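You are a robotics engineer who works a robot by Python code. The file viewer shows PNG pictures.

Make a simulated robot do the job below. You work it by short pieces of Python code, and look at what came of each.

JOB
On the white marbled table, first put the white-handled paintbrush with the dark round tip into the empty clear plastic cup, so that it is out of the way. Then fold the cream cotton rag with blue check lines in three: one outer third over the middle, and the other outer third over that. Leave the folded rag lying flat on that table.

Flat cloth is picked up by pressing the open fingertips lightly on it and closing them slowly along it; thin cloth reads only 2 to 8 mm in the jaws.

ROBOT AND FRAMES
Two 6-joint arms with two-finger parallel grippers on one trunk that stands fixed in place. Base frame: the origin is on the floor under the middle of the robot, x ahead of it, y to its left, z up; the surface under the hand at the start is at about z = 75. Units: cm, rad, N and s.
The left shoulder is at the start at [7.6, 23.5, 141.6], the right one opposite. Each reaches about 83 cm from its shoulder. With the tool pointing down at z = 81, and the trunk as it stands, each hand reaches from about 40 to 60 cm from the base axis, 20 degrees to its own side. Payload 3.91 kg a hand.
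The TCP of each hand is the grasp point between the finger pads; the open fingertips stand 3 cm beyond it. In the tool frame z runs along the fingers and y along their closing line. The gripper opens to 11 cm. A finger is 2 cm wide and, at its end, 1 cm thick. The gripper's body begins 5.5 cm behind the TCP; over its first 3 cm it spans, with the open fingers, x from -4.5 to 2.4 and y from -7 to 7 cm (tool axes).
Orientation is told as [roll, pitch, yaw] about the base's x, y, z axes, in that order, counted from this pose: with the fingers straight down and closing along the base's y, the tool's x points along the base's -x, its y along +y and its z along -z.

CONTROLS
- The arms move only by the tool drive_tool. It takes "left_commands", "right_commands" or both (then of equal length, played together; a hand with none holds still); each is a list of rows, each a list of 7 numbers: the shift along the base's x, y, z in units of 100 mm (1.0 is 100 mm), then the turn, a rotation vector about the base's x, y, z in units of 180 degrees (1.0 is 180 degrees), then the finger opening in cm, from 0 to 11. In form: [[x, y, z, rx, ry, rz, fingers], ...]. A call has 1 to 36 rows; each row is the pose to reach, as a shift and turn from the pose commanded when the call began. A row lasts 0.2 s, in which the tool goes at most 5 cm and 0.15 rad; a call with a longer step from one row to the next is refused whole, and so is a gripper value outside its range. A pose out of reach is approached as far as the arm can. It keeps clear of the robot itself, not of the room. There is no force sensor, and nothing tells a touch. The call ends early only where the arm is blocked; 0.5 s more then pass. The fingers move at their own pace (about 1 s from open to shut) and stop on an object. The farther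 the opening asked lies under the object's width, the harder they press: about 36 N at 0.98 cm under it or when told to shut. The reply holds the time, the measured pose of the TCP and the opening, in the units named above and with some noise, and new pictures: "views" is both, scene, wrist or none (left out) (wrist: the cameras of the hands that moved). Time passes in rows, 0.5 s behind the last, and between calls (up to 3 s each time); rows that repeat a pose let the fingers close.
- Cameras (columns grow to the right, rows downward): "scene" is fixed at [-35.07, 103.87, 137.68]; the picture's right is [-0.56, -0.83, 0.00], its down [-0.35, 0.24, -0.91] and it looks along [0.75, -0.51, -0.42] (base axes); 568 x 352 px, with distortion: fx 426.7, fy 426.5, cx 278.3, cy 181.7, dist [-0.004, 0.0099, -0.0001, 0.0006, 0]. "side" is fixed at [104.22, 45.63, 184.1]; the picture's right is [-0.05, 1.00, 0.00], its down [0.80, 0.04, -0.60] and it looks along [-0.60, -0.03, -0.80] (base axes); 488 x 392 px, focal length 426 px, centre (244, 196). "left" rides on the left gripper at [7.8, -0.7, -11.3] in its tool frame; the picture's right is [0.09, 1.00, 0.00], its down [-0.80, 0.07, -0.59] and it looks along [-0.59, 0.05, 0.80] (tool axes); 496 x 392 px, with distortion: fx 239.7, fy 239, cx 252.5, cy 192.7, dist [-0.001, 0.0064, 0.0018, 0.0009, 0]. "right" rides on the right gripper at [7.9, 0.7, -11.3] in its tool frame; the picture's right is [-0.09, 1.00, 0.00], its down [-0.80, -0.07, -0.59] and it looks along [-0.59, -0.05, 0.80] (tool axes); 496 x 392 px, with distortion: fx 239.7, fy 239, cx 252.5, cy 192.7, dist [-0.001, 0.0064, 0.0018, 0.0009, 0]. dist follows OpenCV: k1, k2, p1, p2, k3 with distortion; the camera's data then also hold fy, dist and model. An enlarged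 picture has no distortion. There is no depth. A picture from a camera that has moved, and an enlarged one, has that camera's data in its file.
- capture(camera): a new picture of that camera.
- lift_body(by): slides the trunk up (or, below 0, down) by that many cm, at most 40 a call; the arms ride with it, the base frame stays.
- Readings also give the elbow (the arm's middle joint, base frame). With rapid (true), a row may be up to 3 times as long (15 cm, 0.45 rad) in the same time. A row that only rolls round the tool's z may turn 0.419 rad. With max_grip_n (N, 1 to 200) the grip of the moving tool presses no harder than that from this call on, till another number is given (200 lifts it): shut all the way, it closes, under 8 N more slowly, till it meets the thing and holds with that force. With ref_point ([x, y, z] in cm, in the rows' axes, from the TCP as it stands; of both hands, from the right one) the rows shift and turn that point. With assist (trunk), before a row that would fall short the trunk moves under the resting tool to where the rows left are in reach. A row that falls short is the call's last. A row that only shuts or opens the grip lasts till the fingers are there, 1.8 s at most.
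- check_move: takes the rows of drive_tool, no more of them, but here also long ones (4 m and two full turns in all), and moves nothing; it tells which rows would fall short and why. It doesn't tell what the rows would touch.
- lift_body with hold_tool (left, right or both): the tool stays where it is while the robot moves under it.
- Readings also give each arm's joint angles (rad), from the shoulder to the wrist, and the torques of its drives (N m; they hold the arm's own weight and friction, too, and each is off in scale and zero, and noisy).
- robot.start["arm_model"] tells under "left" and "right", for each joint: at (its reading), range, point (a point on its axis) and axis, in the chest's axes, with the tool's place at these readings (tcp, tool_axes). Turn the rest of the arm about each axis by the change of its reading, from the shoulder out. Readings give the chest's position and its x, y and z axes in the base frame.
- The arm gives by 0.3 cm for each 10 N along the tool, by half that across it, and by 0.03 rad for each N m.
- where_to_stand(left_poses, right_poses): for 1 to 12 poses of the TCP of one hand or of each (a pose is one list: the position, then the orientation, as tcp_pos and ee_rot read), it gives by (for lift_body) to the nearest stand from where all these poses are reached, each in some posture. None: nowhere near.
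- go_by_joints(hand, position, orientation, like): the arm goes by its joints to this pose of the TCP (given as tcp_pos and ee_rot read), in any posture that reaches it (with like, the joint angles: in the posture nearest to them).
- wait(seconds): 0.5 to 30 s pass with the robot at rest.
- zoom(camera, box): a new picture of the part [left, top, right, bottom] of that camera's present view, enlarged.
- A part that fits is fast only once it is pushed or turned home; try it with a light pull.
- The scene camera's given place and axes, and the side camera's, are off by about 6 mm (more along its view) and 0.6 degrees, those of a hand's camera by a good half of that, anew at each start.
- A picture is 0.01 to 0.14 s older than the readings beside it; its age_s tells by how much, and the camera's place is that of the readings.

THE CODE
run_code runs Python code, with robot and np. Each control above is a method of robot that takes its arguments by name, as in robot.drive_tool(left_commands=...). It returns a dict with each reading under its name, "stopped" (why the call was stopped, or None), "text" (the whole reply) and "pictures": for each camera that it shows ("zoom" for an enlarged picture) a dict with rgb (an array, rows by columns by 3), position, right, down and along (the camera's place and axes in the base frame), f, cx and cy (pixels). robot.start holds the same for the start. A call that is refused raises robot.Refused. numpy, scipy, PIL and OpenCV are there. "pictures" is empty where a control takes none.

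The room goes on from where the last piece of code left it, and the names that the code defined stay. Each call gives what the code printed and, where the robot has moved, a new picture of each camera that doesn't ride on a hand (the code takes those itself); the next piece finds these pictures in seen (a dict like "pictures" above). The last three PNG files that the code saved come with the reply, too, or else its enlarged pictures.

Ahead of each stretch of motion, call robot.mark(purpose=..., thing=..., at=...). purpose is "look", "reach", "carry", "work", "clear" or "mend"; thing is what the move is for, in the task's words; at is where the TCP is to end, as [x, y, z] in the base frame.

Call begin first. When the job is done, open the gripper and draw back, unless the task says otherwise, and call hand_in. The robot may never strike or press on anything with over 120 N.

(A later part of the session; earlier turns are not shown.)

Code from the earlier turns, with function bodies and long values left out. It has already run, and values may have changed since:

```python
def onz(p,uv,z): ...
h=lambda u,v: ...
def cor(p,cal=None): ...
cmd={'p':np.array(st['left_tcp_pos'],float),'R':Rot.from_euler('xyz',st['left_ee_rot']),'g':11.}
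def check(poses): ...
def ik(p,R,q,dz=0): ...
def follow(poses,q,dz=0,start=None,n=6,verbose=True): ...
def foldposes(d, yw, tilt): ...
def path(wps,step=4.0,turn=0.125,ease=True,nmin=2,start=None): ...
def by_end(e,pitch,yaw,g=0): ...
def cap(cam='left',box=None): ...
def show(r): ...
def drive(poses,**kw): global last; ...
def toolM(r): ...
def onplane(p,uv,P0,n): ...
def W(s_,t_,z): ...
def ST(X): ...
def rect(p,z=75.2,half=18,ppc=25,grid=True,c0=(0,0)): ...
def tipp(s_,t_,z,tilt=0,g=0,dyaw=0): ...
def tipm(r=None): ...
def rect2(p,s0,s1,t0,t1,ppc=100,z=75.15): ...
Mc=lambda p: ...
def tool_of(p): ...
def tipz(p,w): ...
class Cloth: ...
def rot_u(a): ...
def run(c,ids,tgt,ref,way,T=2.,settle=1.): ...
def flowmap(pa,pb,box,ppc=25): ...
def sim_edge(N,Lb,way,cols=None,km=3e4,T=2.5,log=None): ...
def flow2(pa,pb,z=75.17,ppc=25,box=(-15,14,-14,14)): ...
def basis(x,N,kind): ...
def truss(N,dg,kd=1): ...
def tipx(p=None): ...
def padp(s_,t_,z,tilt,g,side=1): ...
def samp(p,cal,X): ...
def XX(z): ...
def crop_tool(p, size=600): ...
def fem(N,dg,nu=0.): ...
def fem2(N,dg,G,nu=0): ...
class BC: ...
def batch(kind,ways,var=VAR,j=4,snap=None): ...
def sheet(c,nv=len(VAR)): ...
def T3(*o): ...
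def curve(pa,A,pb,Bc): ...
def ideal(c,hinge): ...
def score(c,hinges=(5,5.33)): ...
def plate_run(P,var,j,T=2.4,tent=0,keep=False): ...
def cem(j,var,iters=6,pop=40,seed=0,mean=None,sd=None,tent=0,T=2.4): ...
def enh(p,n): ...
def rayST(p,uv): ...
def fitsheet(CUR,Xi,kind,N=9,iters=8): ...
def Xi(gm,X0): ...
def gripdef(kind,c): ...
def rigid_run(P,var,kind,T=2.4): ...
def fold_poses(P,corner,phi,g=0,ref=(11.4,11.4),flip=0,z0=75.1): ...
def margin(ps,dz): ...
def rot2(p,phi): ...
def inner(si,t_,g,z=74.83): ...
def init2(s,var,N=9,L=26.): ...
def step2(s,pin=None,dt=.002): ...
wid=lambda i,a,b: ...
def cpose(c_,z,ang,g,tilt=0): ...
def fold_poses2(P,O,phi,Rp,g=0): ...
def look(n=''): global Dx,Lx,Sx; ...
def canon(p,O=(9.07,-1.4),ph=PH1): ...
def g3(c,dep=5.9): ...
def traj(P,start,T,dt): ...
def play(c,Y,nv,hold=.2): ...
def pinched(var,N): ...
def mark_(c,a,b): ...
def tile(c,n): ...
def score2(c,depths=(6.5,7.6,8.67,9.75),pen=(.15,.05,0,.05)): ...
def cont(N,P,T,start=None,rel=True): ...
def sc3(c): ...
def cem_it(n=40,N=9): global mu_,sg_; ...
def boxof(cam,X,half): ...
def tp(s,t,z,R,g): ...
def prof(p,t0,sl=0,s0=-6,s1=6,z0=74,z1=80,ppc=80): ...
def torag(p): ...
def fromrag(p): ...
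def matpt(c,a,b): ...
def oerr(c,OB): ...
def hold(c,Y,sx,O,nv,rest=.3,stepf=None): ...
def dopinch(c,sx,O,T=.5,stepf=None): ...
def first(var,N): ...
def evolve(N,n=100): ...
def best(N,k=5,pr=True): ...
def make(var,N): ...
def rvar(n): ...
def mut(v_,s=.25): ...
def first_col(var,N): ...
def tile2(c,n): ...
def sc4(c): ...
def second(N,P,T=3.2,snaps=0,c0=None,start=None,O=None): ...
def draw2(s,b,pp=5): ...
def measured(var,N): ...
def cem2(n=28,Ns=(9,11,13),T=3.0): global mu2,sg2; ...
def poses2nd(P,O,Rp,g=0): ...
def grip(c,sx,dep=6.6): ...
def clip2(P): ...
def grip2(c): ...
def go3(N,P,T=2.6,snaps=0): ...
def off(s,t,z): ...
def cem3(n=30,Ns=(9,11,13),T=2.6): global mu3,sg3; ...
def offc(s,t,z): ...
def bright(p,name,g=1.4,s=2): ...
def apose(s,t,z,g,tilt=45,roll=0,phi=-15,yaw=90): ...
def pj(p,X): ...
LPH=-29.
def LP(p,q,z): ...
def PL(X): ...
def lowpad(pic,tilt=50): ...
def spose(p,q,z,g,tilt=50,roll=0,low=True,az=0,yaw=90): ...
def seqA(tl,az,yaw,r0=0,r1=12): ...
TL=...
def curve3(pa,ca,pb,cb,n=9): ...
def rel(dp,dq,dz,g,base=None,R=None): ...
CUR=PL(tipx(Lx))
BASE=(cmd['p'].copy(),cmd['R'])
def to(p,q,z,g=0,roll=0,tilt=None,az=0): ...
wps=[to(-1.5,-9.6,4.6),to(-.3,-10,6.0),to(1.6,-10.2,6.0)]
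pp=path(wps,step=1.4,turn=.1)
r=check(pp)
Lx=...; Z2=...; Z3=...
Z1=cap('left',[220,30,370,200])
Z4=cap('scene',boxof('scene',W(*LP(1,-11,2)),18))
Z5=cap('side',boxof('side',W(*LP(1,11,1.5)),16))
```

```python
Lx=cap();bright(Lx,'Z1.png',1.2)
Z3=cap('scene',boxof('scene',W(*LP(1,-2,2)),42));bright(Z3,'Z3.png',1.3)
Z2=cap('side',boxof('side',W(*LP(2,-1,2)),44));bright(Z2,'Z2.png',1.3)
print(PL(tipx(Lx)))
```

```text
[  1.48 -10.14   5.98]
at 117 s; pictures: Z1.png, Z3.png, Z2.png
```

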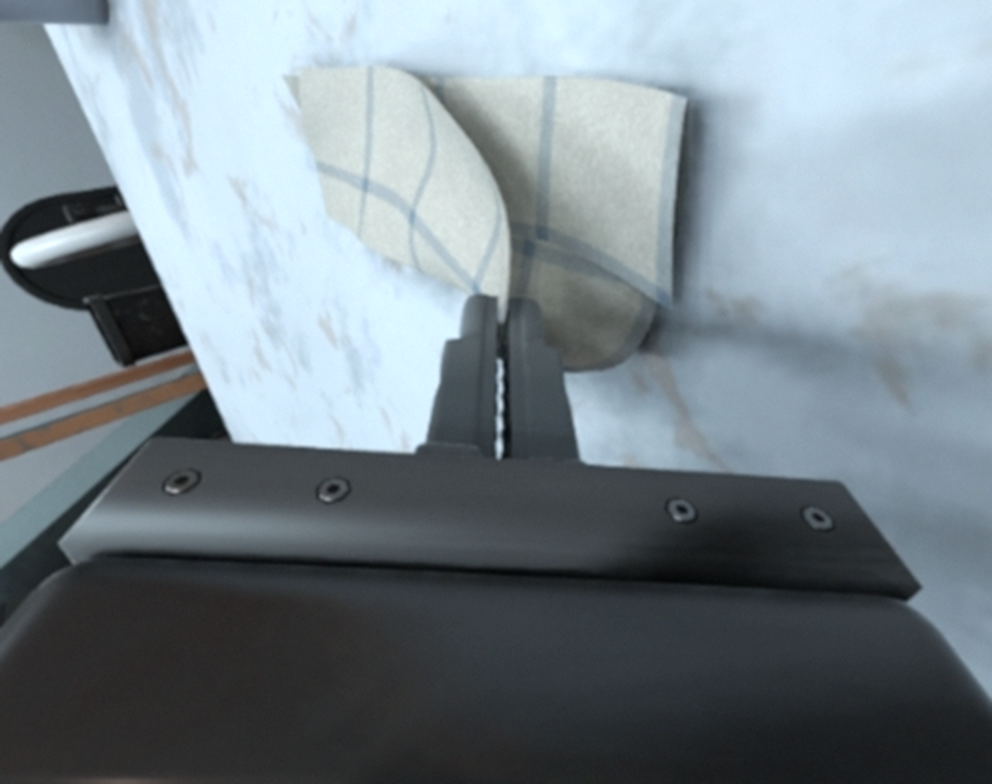

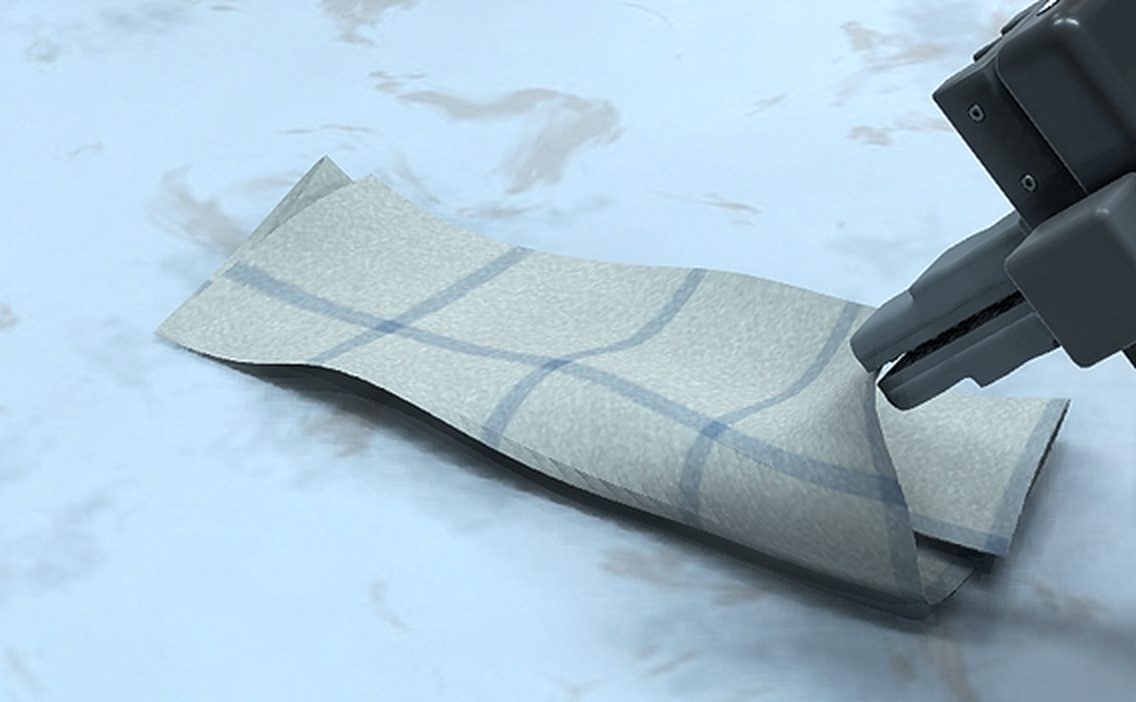

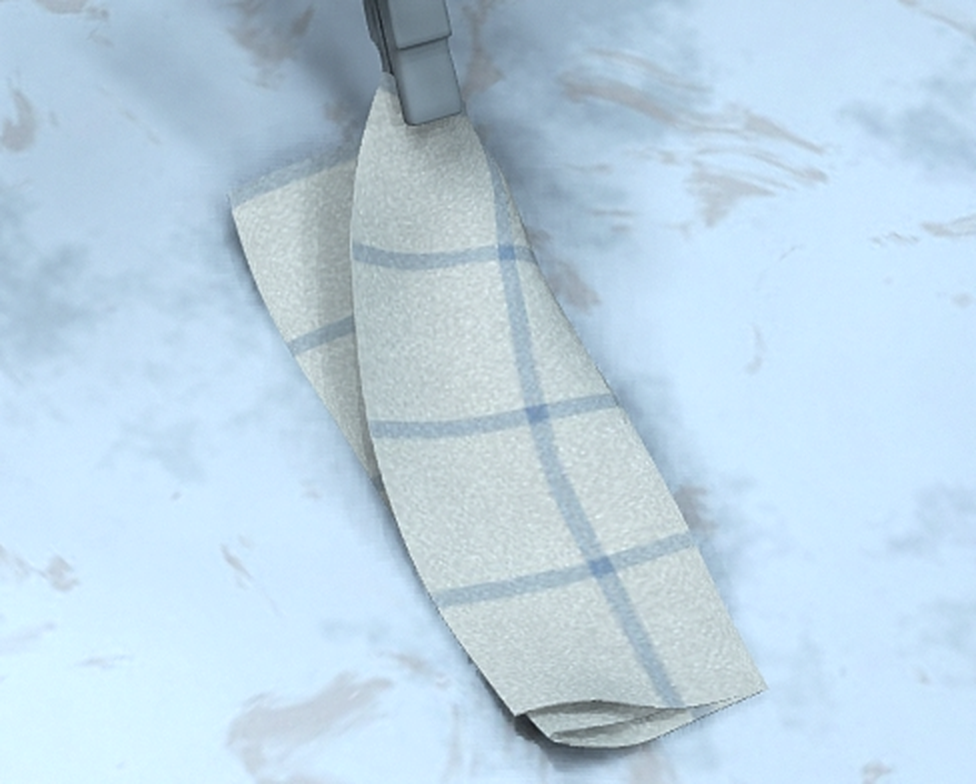

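```python
for k,o in {'fold1 near':((Z2,(229,198)),(Z3,(1069,400)),(Lx,(686,99))),'D':((Z3,(1004,555)),(Lx,(671,307))),'fold1 b1':((Z2,(294,349)),(Lx,(549,76))),'x(.2375,b1)':((Z2,(507,252)),(Z3,(713,429))),'x(.2375,b2)':((Z2,(538,413)),(Z3,(556,364)),(Lx,(412,216))),'hem b2':((Z2,(372,428)),(Z3,(699,270)),(Lx,(423,85))),'hem b1':((Z2,(353,250)),(Z3,(856,304)),(Lx,(499,205)))}.items():
    X,e=T3(*o);print(k,PL(X),e)
f=lambda p,uv,z:PL(ST(onz(cor(p),h(*uv),75.2+z)))
print('D',f(Lx,(671,307),.1),f(Z3,(1004,555),.1),'first hem b1',f(Lx,(543,240),.15),'base x(.4875,b1)',f(Lx,(528,248),0),'base edge .4875',f(Lx,(650,298),0))
print('fold2 near',f(Z3,(928,605),.2),f(Z3,(928,605),.8),'fold2 b1',f(Z3,(692,527),.3),'fold2 b2',f(Z3,(490,446),.3),f(Z2,(618,402),.3),'b3',f(Z3,(315,362),.3),f(Z2,(695,538),.3))
```

```text
fold1 near [  7.98 -12.61   1.51] [0.1, 0.07, 0.1]
D [  1.79 -13.86   0.88] [0.05, 0.05]
fold1 b1 [ 7.85 -6.37  0.19] [0.17, 0.17]
x(.2375,b1) [-0.3  -6.11  2.89] [0.0, 0.0]
x(.2375,b2) [ 1.17 -0.03  1.66] [0.17, 0.08, 0.2]
hem b2 [ 6.96 -1.23  1.91] [0.12, 0.07, 0.16]
hem b1 [ 4.83 -7.59  4.03] [0.48, 0.4, 0.66]
D [  1.42 -13.53   0.1 ] [  2.64 -13.52   0.1 ] first hem b1 [ 2.05 -7.18  0.15] base x(.4875,b1) [ 1.38 -6.29  0.  ] base edge .4875 [  1.39 -12.59   0.  ]
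fold2 near [ -0.37 -12.85   0.2 ] [ -1.01 -13.17   0.8 ] fold2 b1 [-1.32 -6.15  0.3 ] fold2 b2 [-1.57  0.33  0.3 ] [-2.39 -0.36  0.3 ] b3 [-1.28  6.68  0.3 ] [-2.56  5.69  0.3 ]
at 117 s; pictures: none, as the robot has not moved
```

```python
for tl,az in ((42,20),(40,15),(42,10),(42,0)):
    wps=[to(3.7,-10.6,5.2,0,0,(TL+tl)/2,az*.55),to(5.4,-11.0,3.2,0,0,tl,az)]
    out=[to(6.6,-14,3.9,2.0,0,tl,az),to(7.5,-16,7,3,0,tl-8,az)]
    pp=path(wps,step=1.3,turn=.1);r=check(pp+out)
    if 'every row is in reach' in r['text']:
        TL2,AZ2=tl,az;print(tl,az)
        robot.mark(purpose="mend",thing="cream cotton rag, draw the top flap's near corner over the first fold",at=[float(x) for x in wps[-1][0].round(1)])
        drive(pp);break
Z3=cap('scene',boxof('scene',W(*LP(1,-2,2)),42));bright(Z3,'Z3.png',1.3)
Z2=cap('side',boxof('side',W(*LP(2,-1,2)),44));bright(Z2,'Z2.png',1.3)
Lx=cap();print(PL(tipx(Lx)));bright(Lx,'Z1.png',1.2)
```

```text
every row is in reach
42 20
stopped None t 119.3 tcp [22.96, 49.05, 80.49] rot [-41.9   0.  132.2] w 0.18 
 cmd [23.22 49.16 80.29] [-42.   -0.  132.4] q [-0.71, 0.56, 0.0, 1.97, -0.209, -0.792, 2.754] tq [-5.7, 7.89, -1.05, 5.57, -0.23, 0.34, 0.0] chest [0.35, 0.24, 128.96]
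[  5.18 -10.91   3.21]
at 119 s; pictures: scene, side, Z3.png, Z2.png, Z1.png
```

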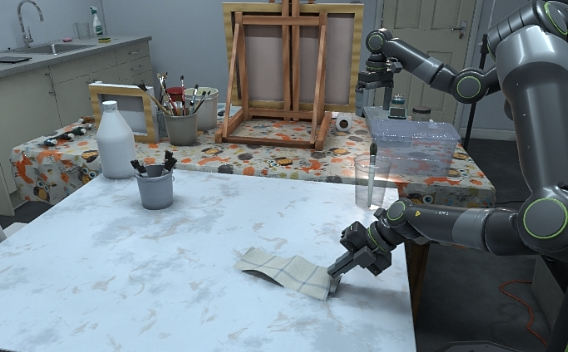

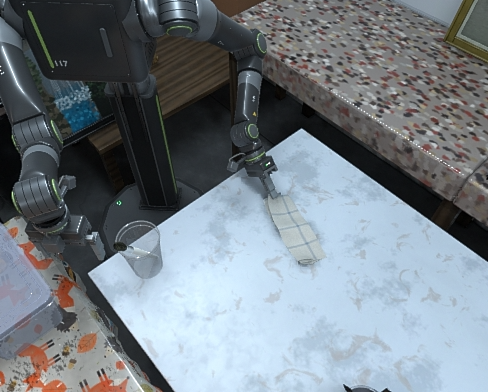

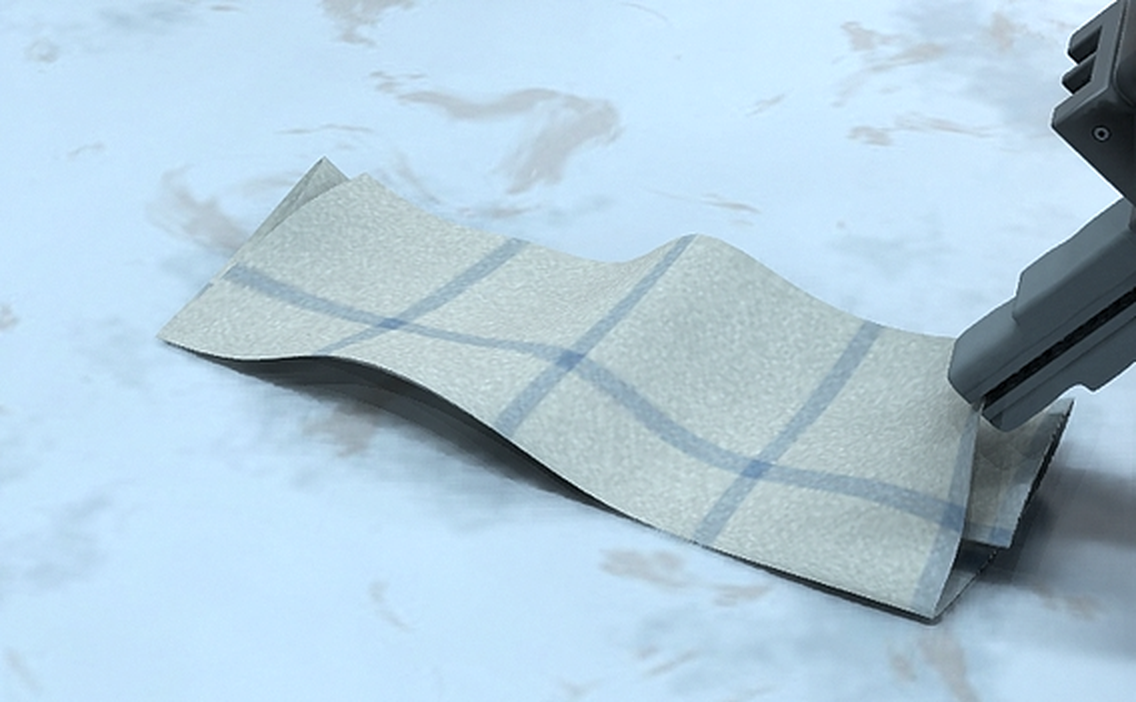

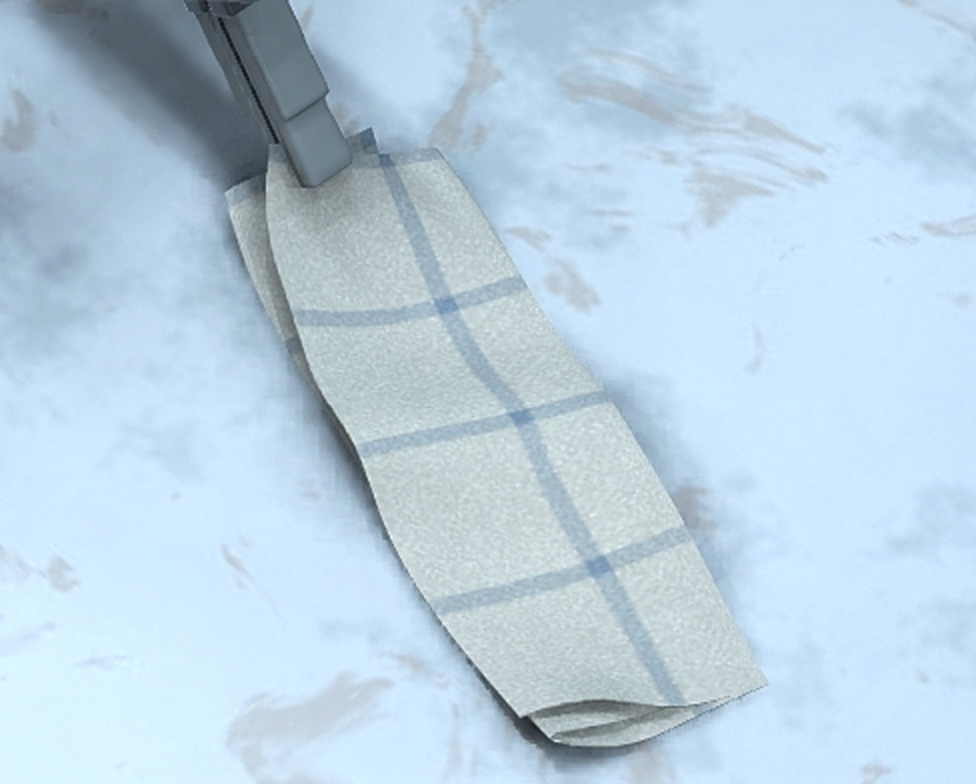

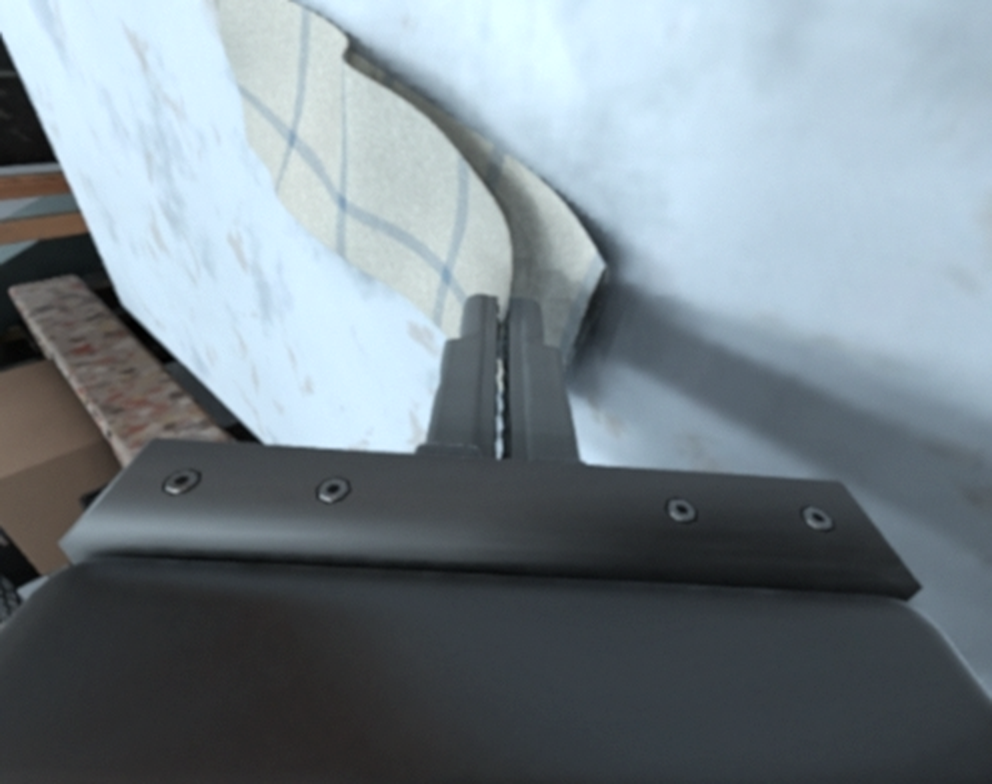

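```python
Z3=cap('scene',boxof('scene',W(*LP(1,-2,2)),42));Z2=cap('side',boxof('side',W(*LP(2,-1,2)),44))
for k,o in {'B':((Z2,(521,716)),(Z3,(363,173))),'hem b3':((Z2,(436,607)),(Z3,(519,240))),'hem b2':((Z2,(360,450)),(Z3,(690,236))),'hem b1':((Z2,(295,317)),(Z3,(873,322))),
 'x(.2375,1)':((Z2,(677,703)),(Z3,(229,271))),'x(.2375,b3)':((Z2,(599,566)),(Z3,(388,323))),'x(.2375,b2)':((Z2,(520,416)),(Z3,(571,357))),'x(.2375,b1)':((Z2,(445,305)),(Z3,(754,468))),'x(.2375,0)':((Z2,(387,160)),(Z3,(953,515))),
 'fold2 far':((Z2,(767,685)),(Z3,(160,338))),'fold2 b3':((Z2,(686,534)),(Z3,(330,353))),'fold2 b2':((Z2,(606,397)),(Z3,(503,432))),'fold2 b1':((Z2,(522,284)),(Z3,(703,541))),'fold2 near':((Z2,(440,149)),(Z3,(933,619))),'fold1 far':((Z2,(551,740)),(Z3,(324,157))),'fold1 near':((Z2,(226,191)),(Z3,(1072,399))),'D':((Z2,(372,128)),(Z3,(1008,546)))}.items():
    X,e=T3(*o);print(k,PL(X),e)
Z5=cap('side',boxof('side',W(*LP(5,0,1.5)),18));bright(Z5,'Z5.png',1.3)
Z4=cap('scene',boxof('scene',W(*LP(1,1,1.5)),22));bright(Z4,'Z4.png',1.5)
Z1=cap('left',[130,0,320,150]);bright(Z1,'Z1.png',1.2)
```

```text
B [ 6.23 10.54  1.19] [0.02, 0.02]
hem b3 [7.03 5.28 0.31] [0.01, 0.01]
hem b2 [ 7.7  -0.38  2.29] [0.01, 0.01]
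hem b1 [ 7.64 -6.62  1.84] [0.01, 0.01]
x(.2375,1) [ 0.78 11.46  0.36] [0.05, 0.05]
x(.2375,b3) [1.14 5.8  0.58] [0.04, 0.04]
x(.2375,b2) [ 1.63 -0.23  1.6 ] [0.0, 0.0]
x(.2375,b1) [ 1.79 -6.26  0.31] [0.04, 0.04]
x(.2375,0) [  1.72 -12.35   1.5 ] [0.03, 0.03]
fold2 far [-2.52 11.54 -0.14] [0.05, 0.05]
fold2 b3 [-1.86  5.84  1.29] [0.14, 0.14]
fold2 b2 [-1.74 -0.24  1.14] [0.0, 0.0]
fold2 b1 [-1.33 -6.48 -0.03] [0.03, 0.03]
fold2 near [ -0.82 -13.15   0.16] [0.08, 0.08]
fold1 far [ 5.79 11.79  1.52] [0.05, 0.05]
fold1 near [  7.9  -12.83   1.64] [0.03, 0.03]
D [  1.63 -14.05   1.33] [0.03, 0.03]
at 119 s; pictures: Z5.png, Z4.png, Z1.png
```

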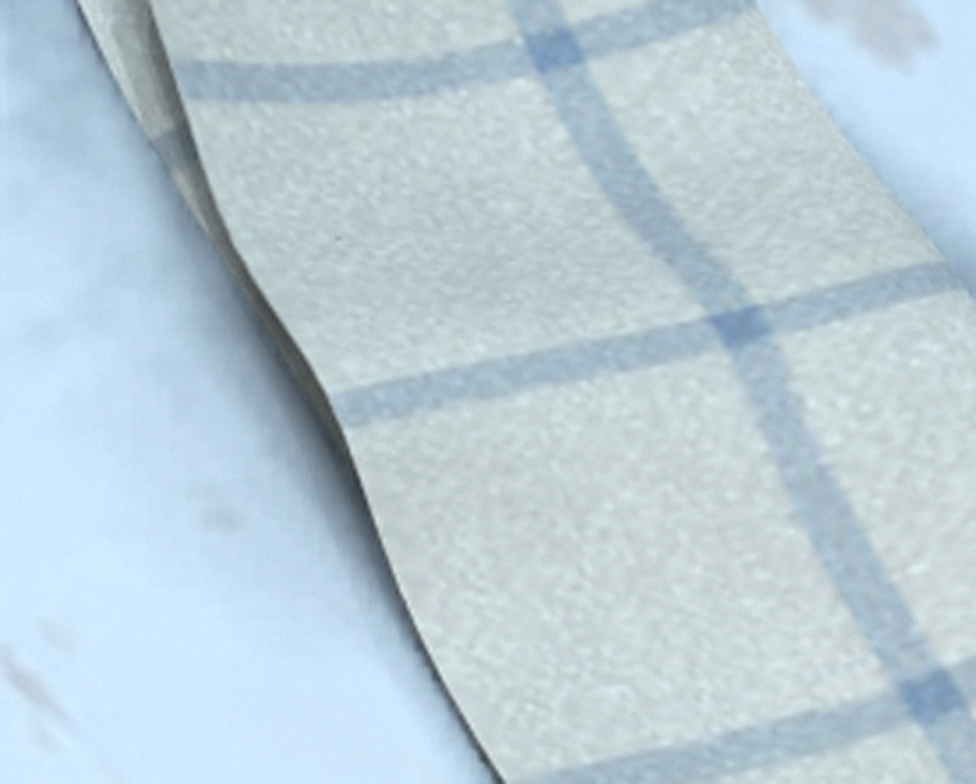

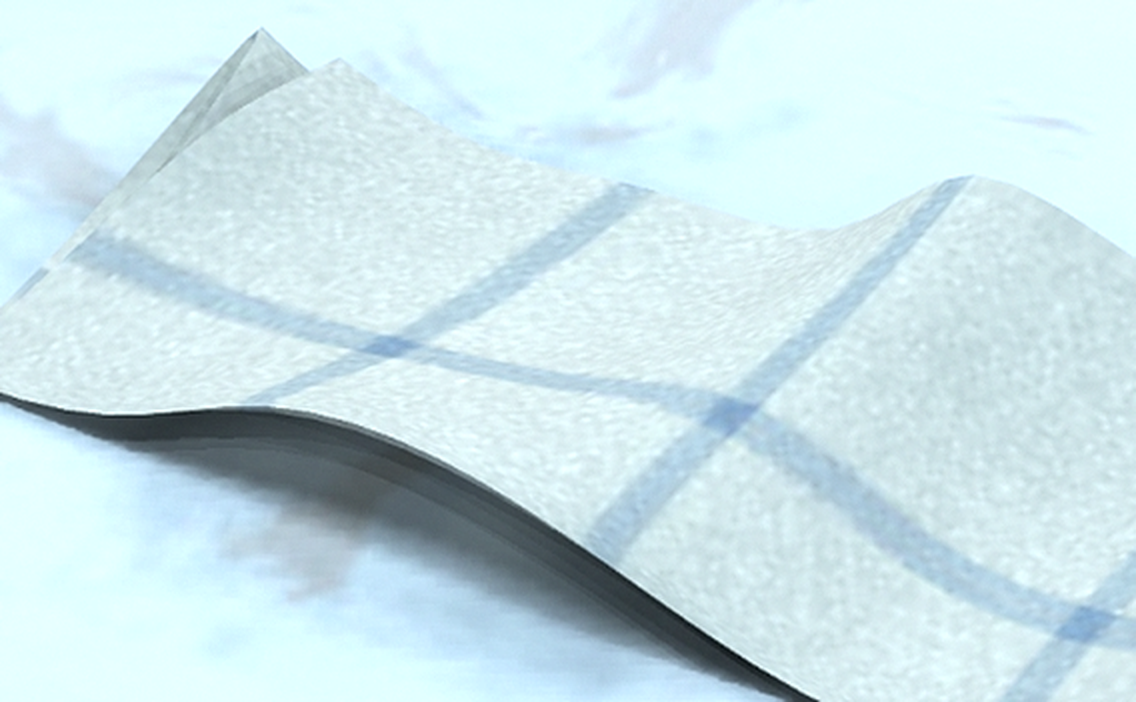

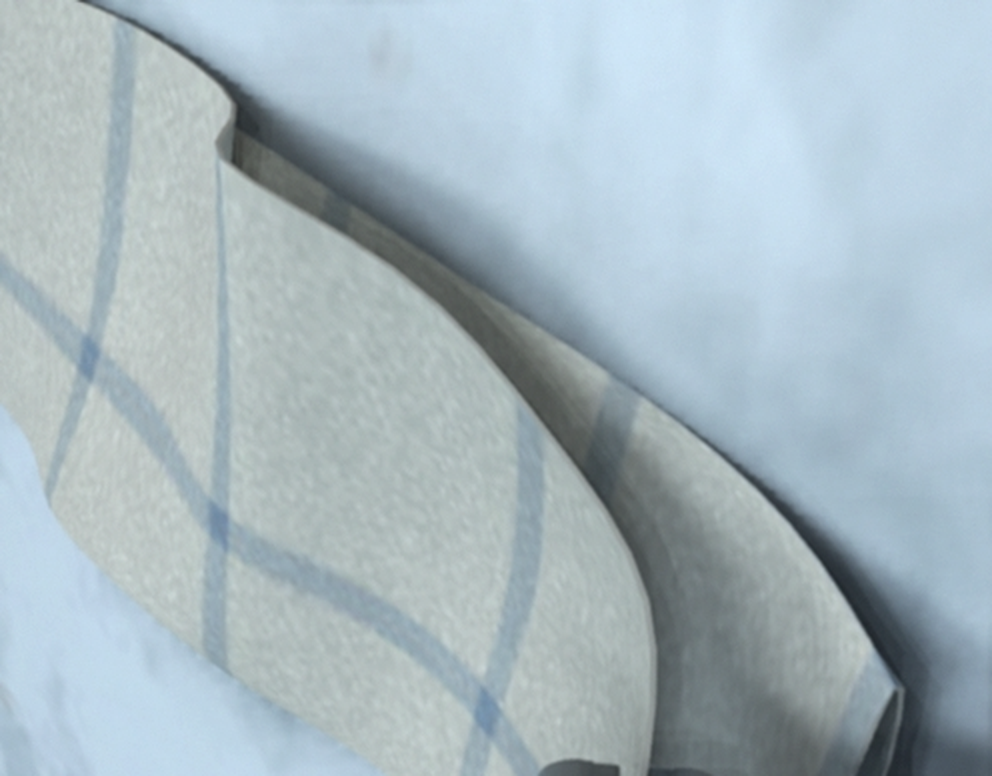

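```python
a=to(5.7,-12.4,3.2,0,0,42,20);b=(a[0],a[1],2.2)
pull=path([a],step=.6,nmin=3)
wps=[to(6.6,-15.6,3.7,2.2,0,42,20),to(7.2,-18,7.5,3.5,0,36,17),to(7.2,-19,14,6,0,28,12)]
out=[b]+path(wps,step=2.2,turn=.1,start=b)
r=check(pull+out)
if 'every row is in reach' in r['text']:
    robot.mark(purpose="mend",thing="cream cotton rag, smooth the top flap",at=[float(x) for x in a[0].round(1)])
    drive(pull)
    robot.mark(purpose="clear",thing="cream cotton rag",at=[float(x) for x in wps[-1][0].round(1)])
    drive(out)
    Z3=cap('scene',boxof('scene',W(*LP(1,-2,2)),42));bright(Z3,'Z3.png',1.3)
    Z2=cap('side',boxof('side',W(*LP(2,-1,2)),44));bright(Z2,'Z2.png',1.3)
    Lx=cap();print(PL(tipx(Lx)));bright(Lx,'Z1.png',1.2)
```

```text
every row is in reach
stopped None t 120.4 tcp [21.92, 48.32, 80.66] rot [-41.9   0.  132.2] w 0.18 
 cmd [22.04 48.35 80.29] [-42.    0.  132.4] q [-0.74, 0.536, 0.0, 1.988, -0.236, -0.782, 2.754] tq [-7.28, 6.64, -0.85, 5.95, -0.29, 0.37, 0.01] chest [0.35, 0.23, 128.96]
stopped None t 123.0 tcp [16.59, 44.87, 91.78] rot [-27.5  -0.1 124.6] w 5.95 
 cmd [16.82 45.01 91.51] [-28.    0.  124.4] q [-1.054, 1.072, 0.0, 2.426, 0.079, -0.97, 2.991] tq [-7.69, 6.63, -0.87, 4.84, -0.29, 0.07, -0.09] chest [0.4, 0.36, 129.0]
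[  6.97 -18.91  13.93]
at 123 s; pictures: scene, side, Z3.png, Z2.png, Z1.png
```

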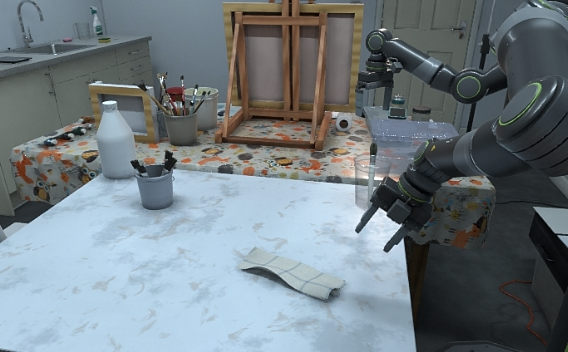

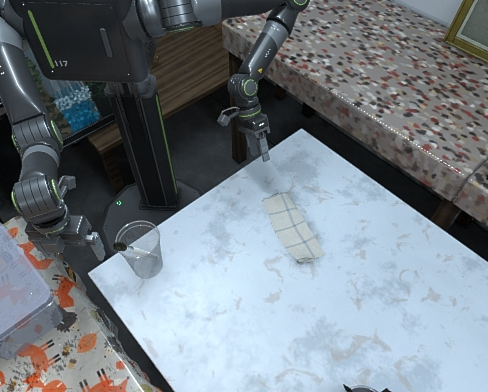

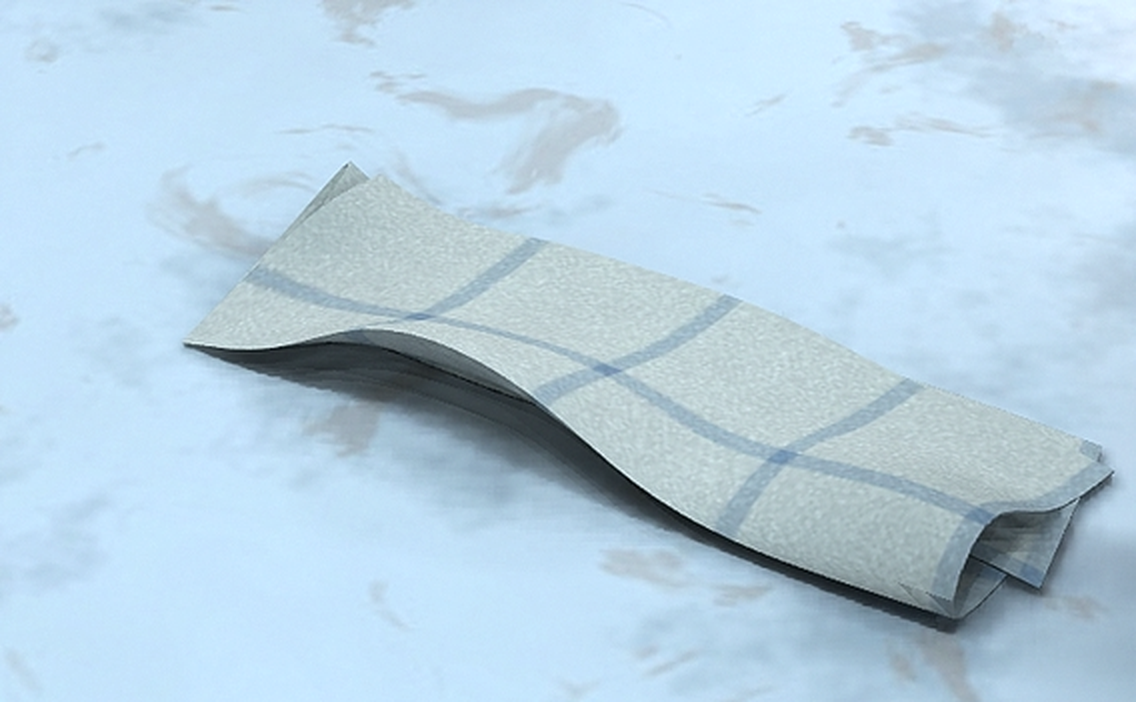

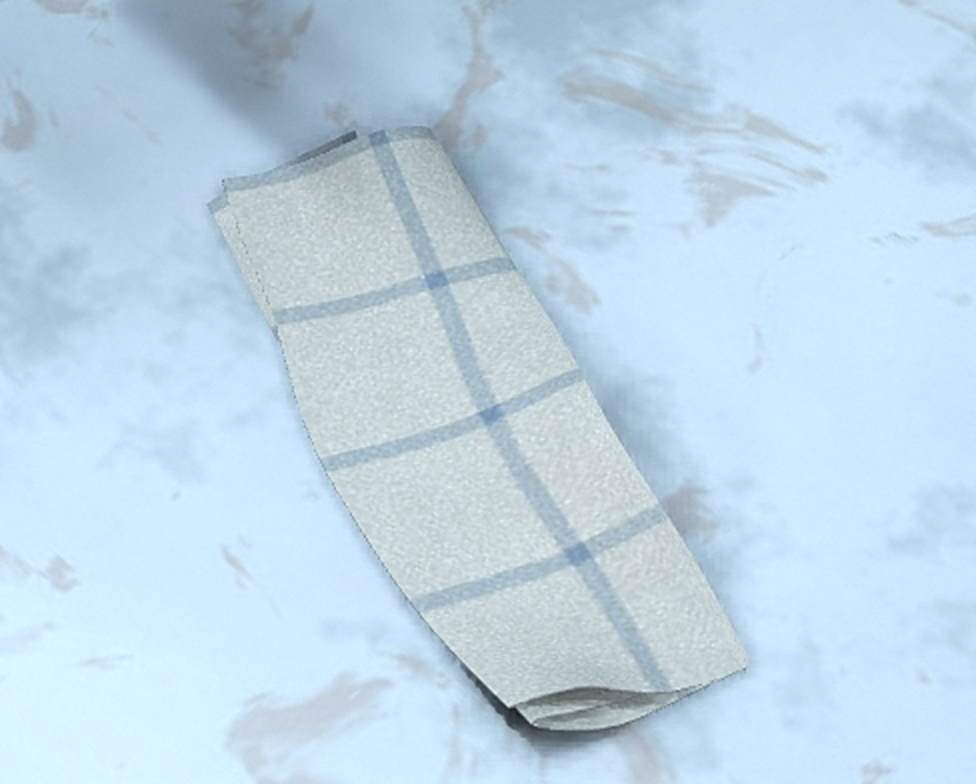

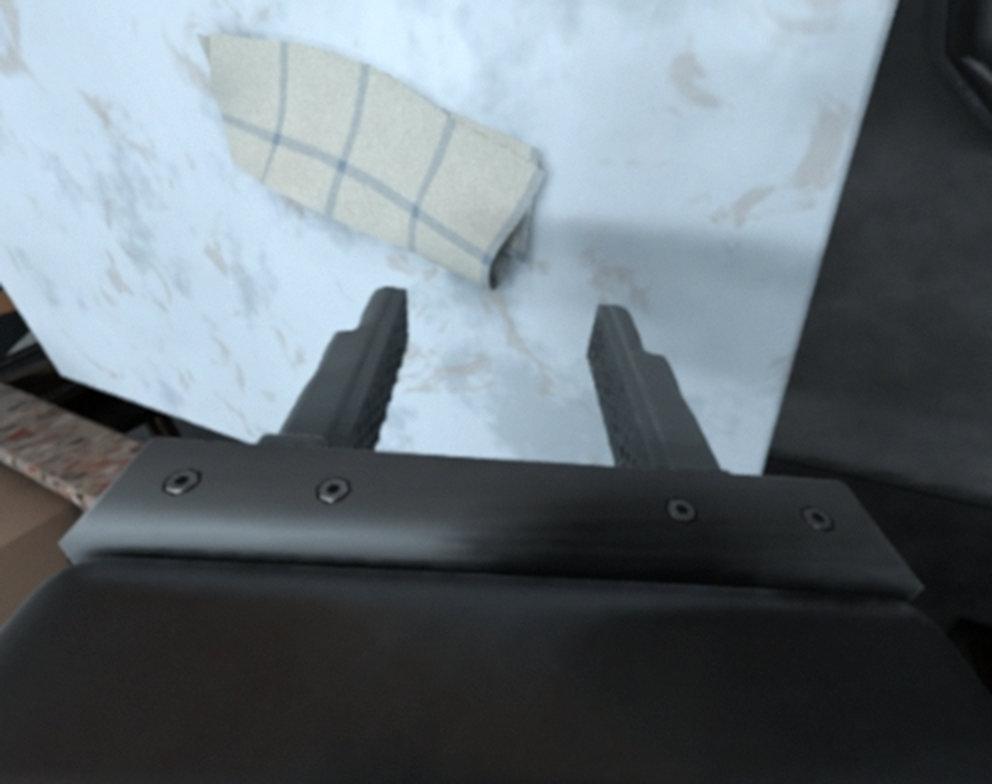

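```python
FIN={}
for k,o in {'B':((Z2,(510,708)),(Z3,(380,173))),'hem b3':((Z2,(420,605)),(Z3,(537,238))),'hem b2':((Z2,(325,465)),(Z3,(731,296))),'hem b1':((Z2,(274,317)),(Z3,(915,381))),'A':((Z2,(223,179)),(Z3,(1114,473))),
 'x(.2375,1)':((Z2,(660,688)),(Z3,(252,272))),'x(.2375,b3)':((Z2,(578,552)),(Z3,(417,316))),'x(.2375,b2)':((Z2,(491,413)),(Z3,(604,369))),'x(.2375,b1)':((Z2,(434,279)),(Z3,(780,456))),'x(.2375,0)':((Z2,(378,137)),(Z3,(978,517))),
 'fold2 far':((Z2,(746,668)),(Z3,(184,344))),'fold2 b3':((Z2,(665,514)),(Z3,(362,329))),'fold2 b2':((Z2,(581,375)),(Z3,(541,400))),'fold2 b1':((Z2,(512,264)),(Z3,(728,531))),'fold2 near':((Z2,(430,128)),(Z3,(952,600))),'fold1 far':((Z2,(532,726)),(Z3,(349,161))),'fold1 near':((Z2,(207,205)),(Z3,(1102,446))),'D':((Z2,(355,131)),(Z3,(1042,588)))}.items():
    X,e=T3(*o);FIN[k]=PL(X);print(k,PL(X),e)
Z4=cap('scene',boxof('scene',W(*LP(0,4,1.5)),20));bright(Z4,'Z4.png',1.5)
Z5=cap('scene',boxof('scene',W(*LP(3,-13,1.2)),13));bright(Z5,'Z5.png',1.5)
Z6=cap('side',[85,200,200,295]);bright(Z6,'Z6.png',1.2)
```

```text
B [ 6.48 10.12  1.2 ] [0.02, 0.02]
hem b3 [7.51 4.97 0.23] [0.03, 0.03]
hem b2 [ 8.44 -1.41  0.14] [0.01, 0.01]
hem b1 [ 7.86 -7.93  0.18] [0.01, 0.01]
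A [  7.38 -14.44   0.15] [0.01, 0.01]
x(.2375,1) [ 1.09 10.79  0.41] [0.07, 0.07]
x(.2375,b3) [1.67 5.15 0.78] [0.03, 0.03]
x(.2375,b2) [ 2.33 -0.95  1.07] [0.04, 0.04]
x(.2375,b1) [ 1.94 -7.02  0.97] [0.07, 0.07]
x(.2375,0) [  1.72 -13.17   1.84] [0.04, 0.04]
fold2 far [-2.22 10.75 -0.19] [0.05, 0.05]
fold2 b3 [-1.23  5.21  2.  ] [0.17, 0.17]
fold2 b2 [-0.94 -0.91  2.  ] [0.04, 0.04]
fold2 b1 [-1.14 -7.12  0.48] [0.05, 0.05]
fold2 near [ -0.6  -13.63   0.89] [0.02, 0.02]
fold1 far [ 6.14 11.09  1.45] [0.04, 0.04]
fold1 near [  8.35 -13.6    0.06] [0.03, 0.03]
D [  1.89 -14.96   0.18] [0.06, 0.06]
at 123 s; pictures: Z4.png, Z5.png, Z6.png
```

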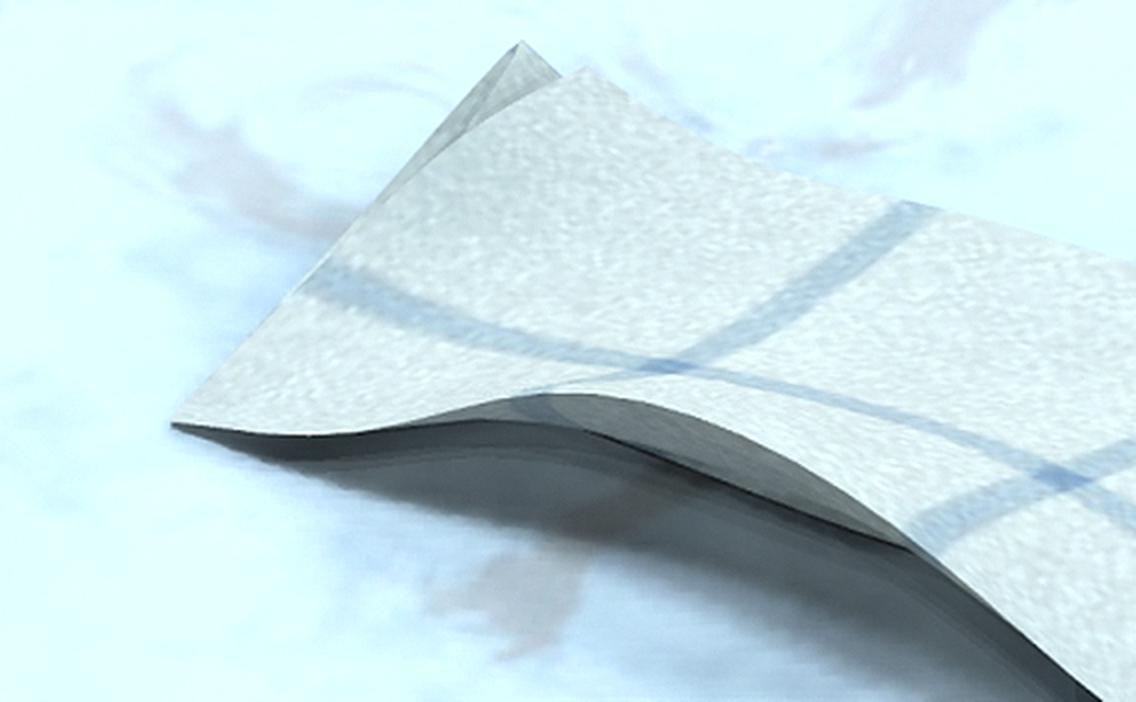

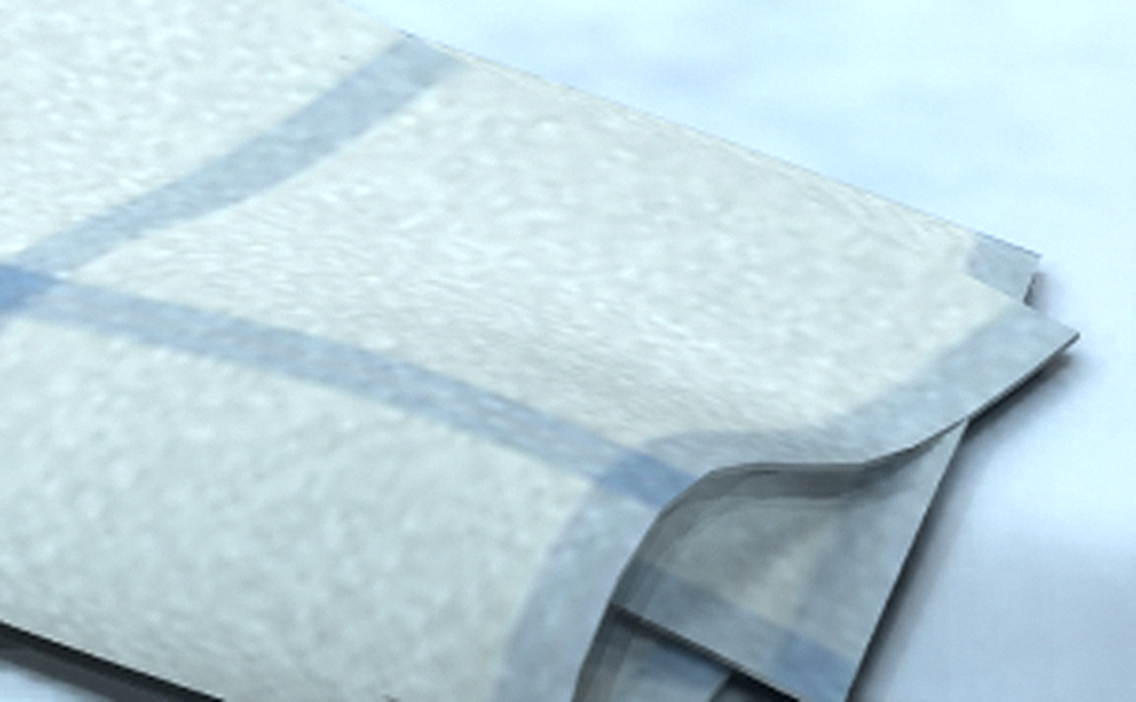

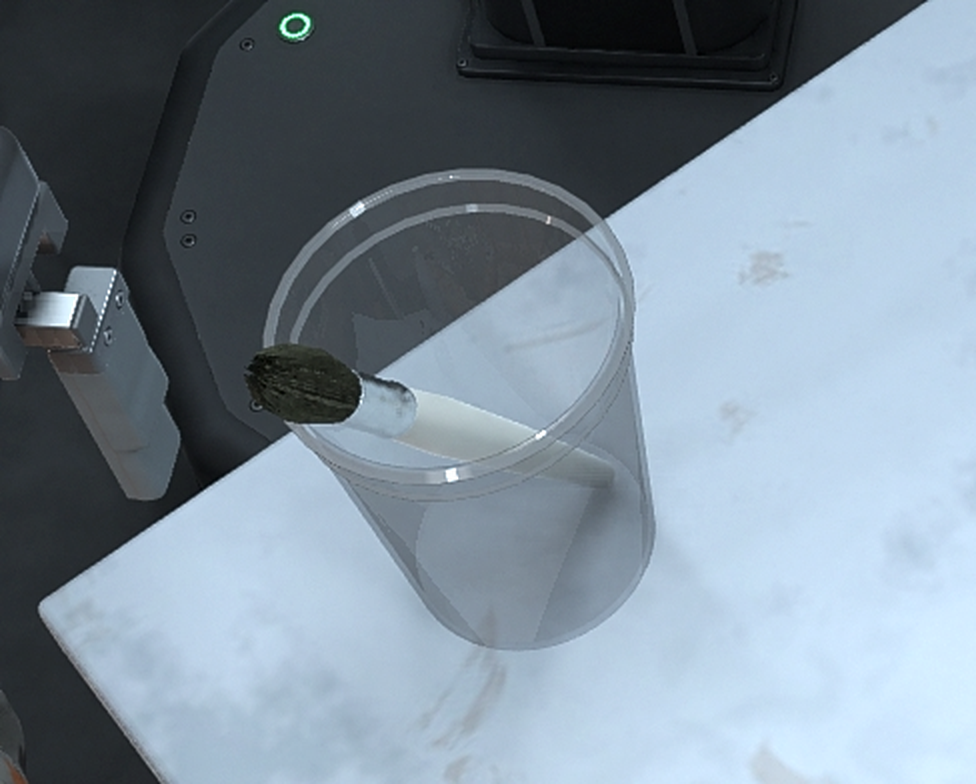

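```python
print(curve3(Z4,[(400,428),(470,405),(540,393),(600,394),(680,410),(760,443),(840,490),(910,548),(1000,622)],Z2,[(746,668),(705,585),(665,514),(622,445),(581,375),(545,318),(512,264)],10))
Z7=cap('left',[100,10,285,155]);bright(Z7,'Z7.png',1.2)
Z8=cap('side',boxof('side',W(*LP(2,9,1)),16));bright(Z8,'Z8.png',1.3)
```

```text
[[-1.79  7.09  1.02  0.   29.  ]
 [-1.51  6.08  1.65  0.01 38.  ]
 [-1.26  5.02  2.13  0.01 47.  ]
 [-1.05  3.88  2.44  0.02 56.  ]
 [-0.92  2.84  2.49  0.03 63.  ]
 [-0.89  1.66  2.49  0.02 71.  ]
 [-0.9   0.64  2.32  0.01 77.  ]
 [-0.96 -0.32  2.02  0.03 82.  ]
 [-1.05 -1.35  1.76  0.02 88.  ]
 [-1.11 -2.24  1.4   0.03 92.  ]]
at 123 s; pictures: Z7.png, Z8.png
```

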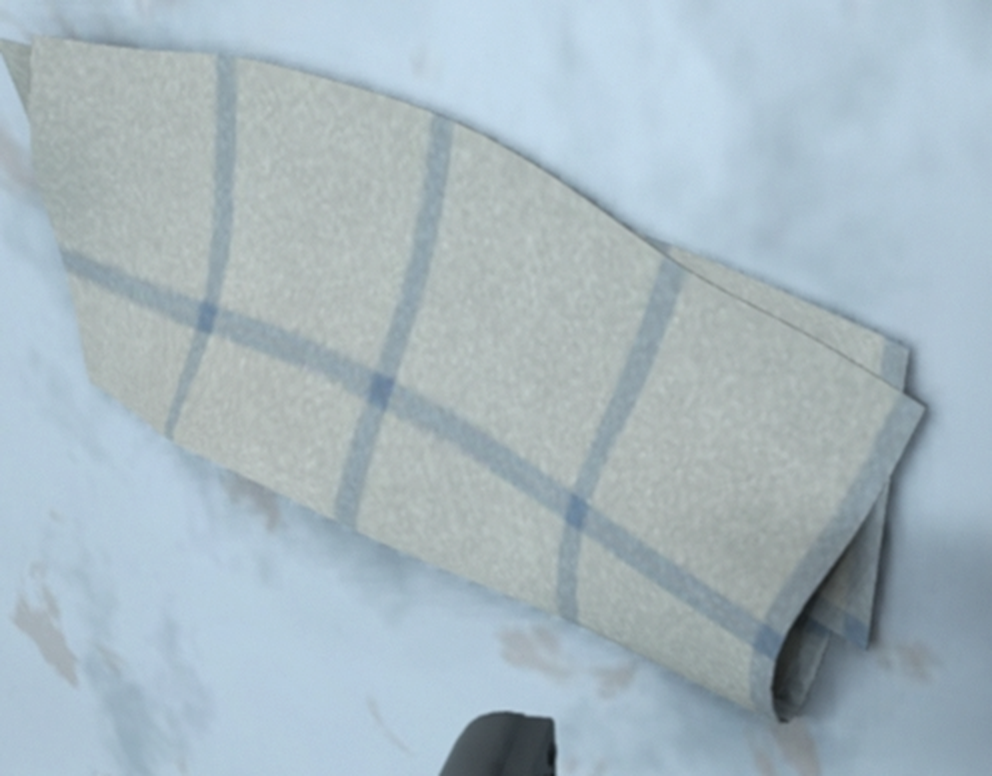

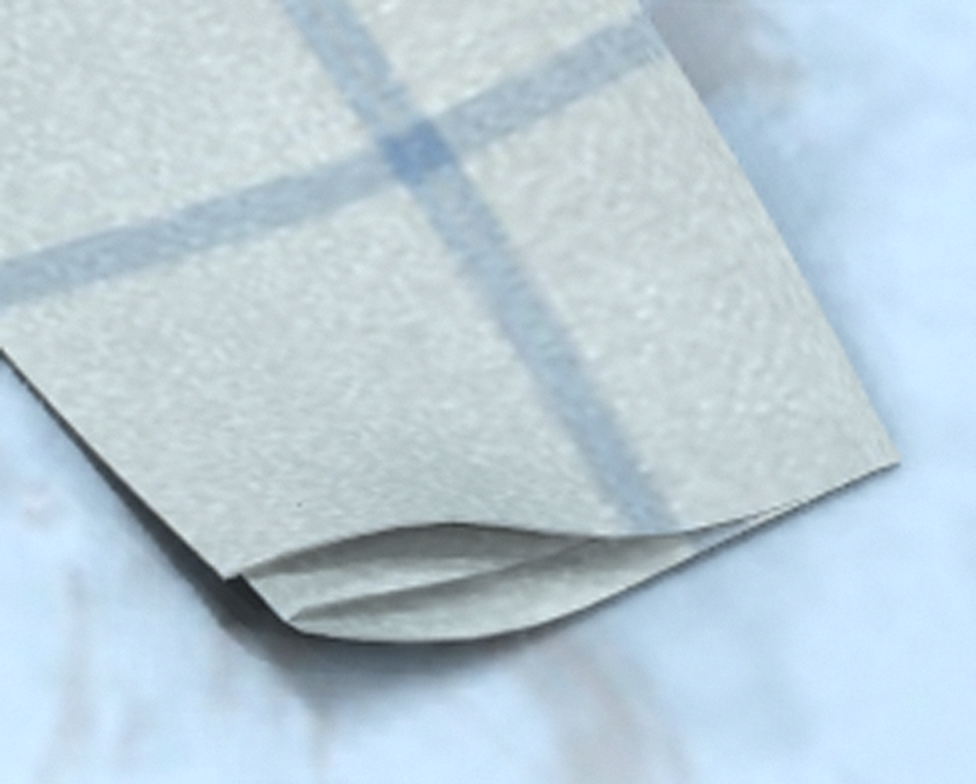

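```python
def ppose(p,q,z,g,tilt=0,az=0): return apose(*(LP(p,q,z)+[0,.22,-.25]),g,tilt,0,phi=LPH+az)
down=path([ppose(2,-7,11.5,0,14,4),ppose(-.6,1.6,6,0,3),ppose(-.7,2.2,3.4,0)],step=4,turn=.12)+[ppose(-.85,2.2,2.4,0),ppose(-1.1,2.25,1.6,0),ppose(-1.3,2.3,.95,0),ppose(-1.4,2.3,.55,0),ppose(-1.4,2.3,.5,0)]
up=[ppose(-1.4,2.3,1.0,0)]+path([ppose(-1.6,2,4.5,0),ppose(-4,-3,12,4,6),ppose(-6,-9,17,8,10)],step=4,turn=.12,start=ppose(-1.4,2.3,1.0,0))
r=check(down+up);print(len(down),len(up))
if 'every row is in reach' in r['text']:
    robot.mark(purpose="work",thing="cream cotton rag, pat the folded edge flat",at=[float(x) for x in down[-1][0].round(1)])
    drive(down);print(PL(tipm()))
    Z4=cap('scene',boxof('scene',W(*LP(1,-1,2)),42));bright(Z4,'Z4.png',1.3)
    robot.mark(purpose="clear",thing="cream cotton rag",at=[float(x) for x in up[-1][0].round(1)])
    drive(up)
    Z3=cap('scene',boxof('scene',W(*LP(1,-2,2)),42));bright(Z3,'Z3.png',1.3)
    Z2=cap('side',boxof('side',W(*LP(2,-1,2)),44));bright(Z2,'Z2.png',1.3)
```

```text
left hand would fall short: row 2, 21, 22 (row 2: joint 6 at its end (1 is at the shoulder); short by 3.6 cm and 0.07 rad; the last pose is in reach with the trunk moved by 5.0 cm; with assist the robot looks for a place from which the rows are in reach)
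14 8
at 123 s; pictures: scene, side
```

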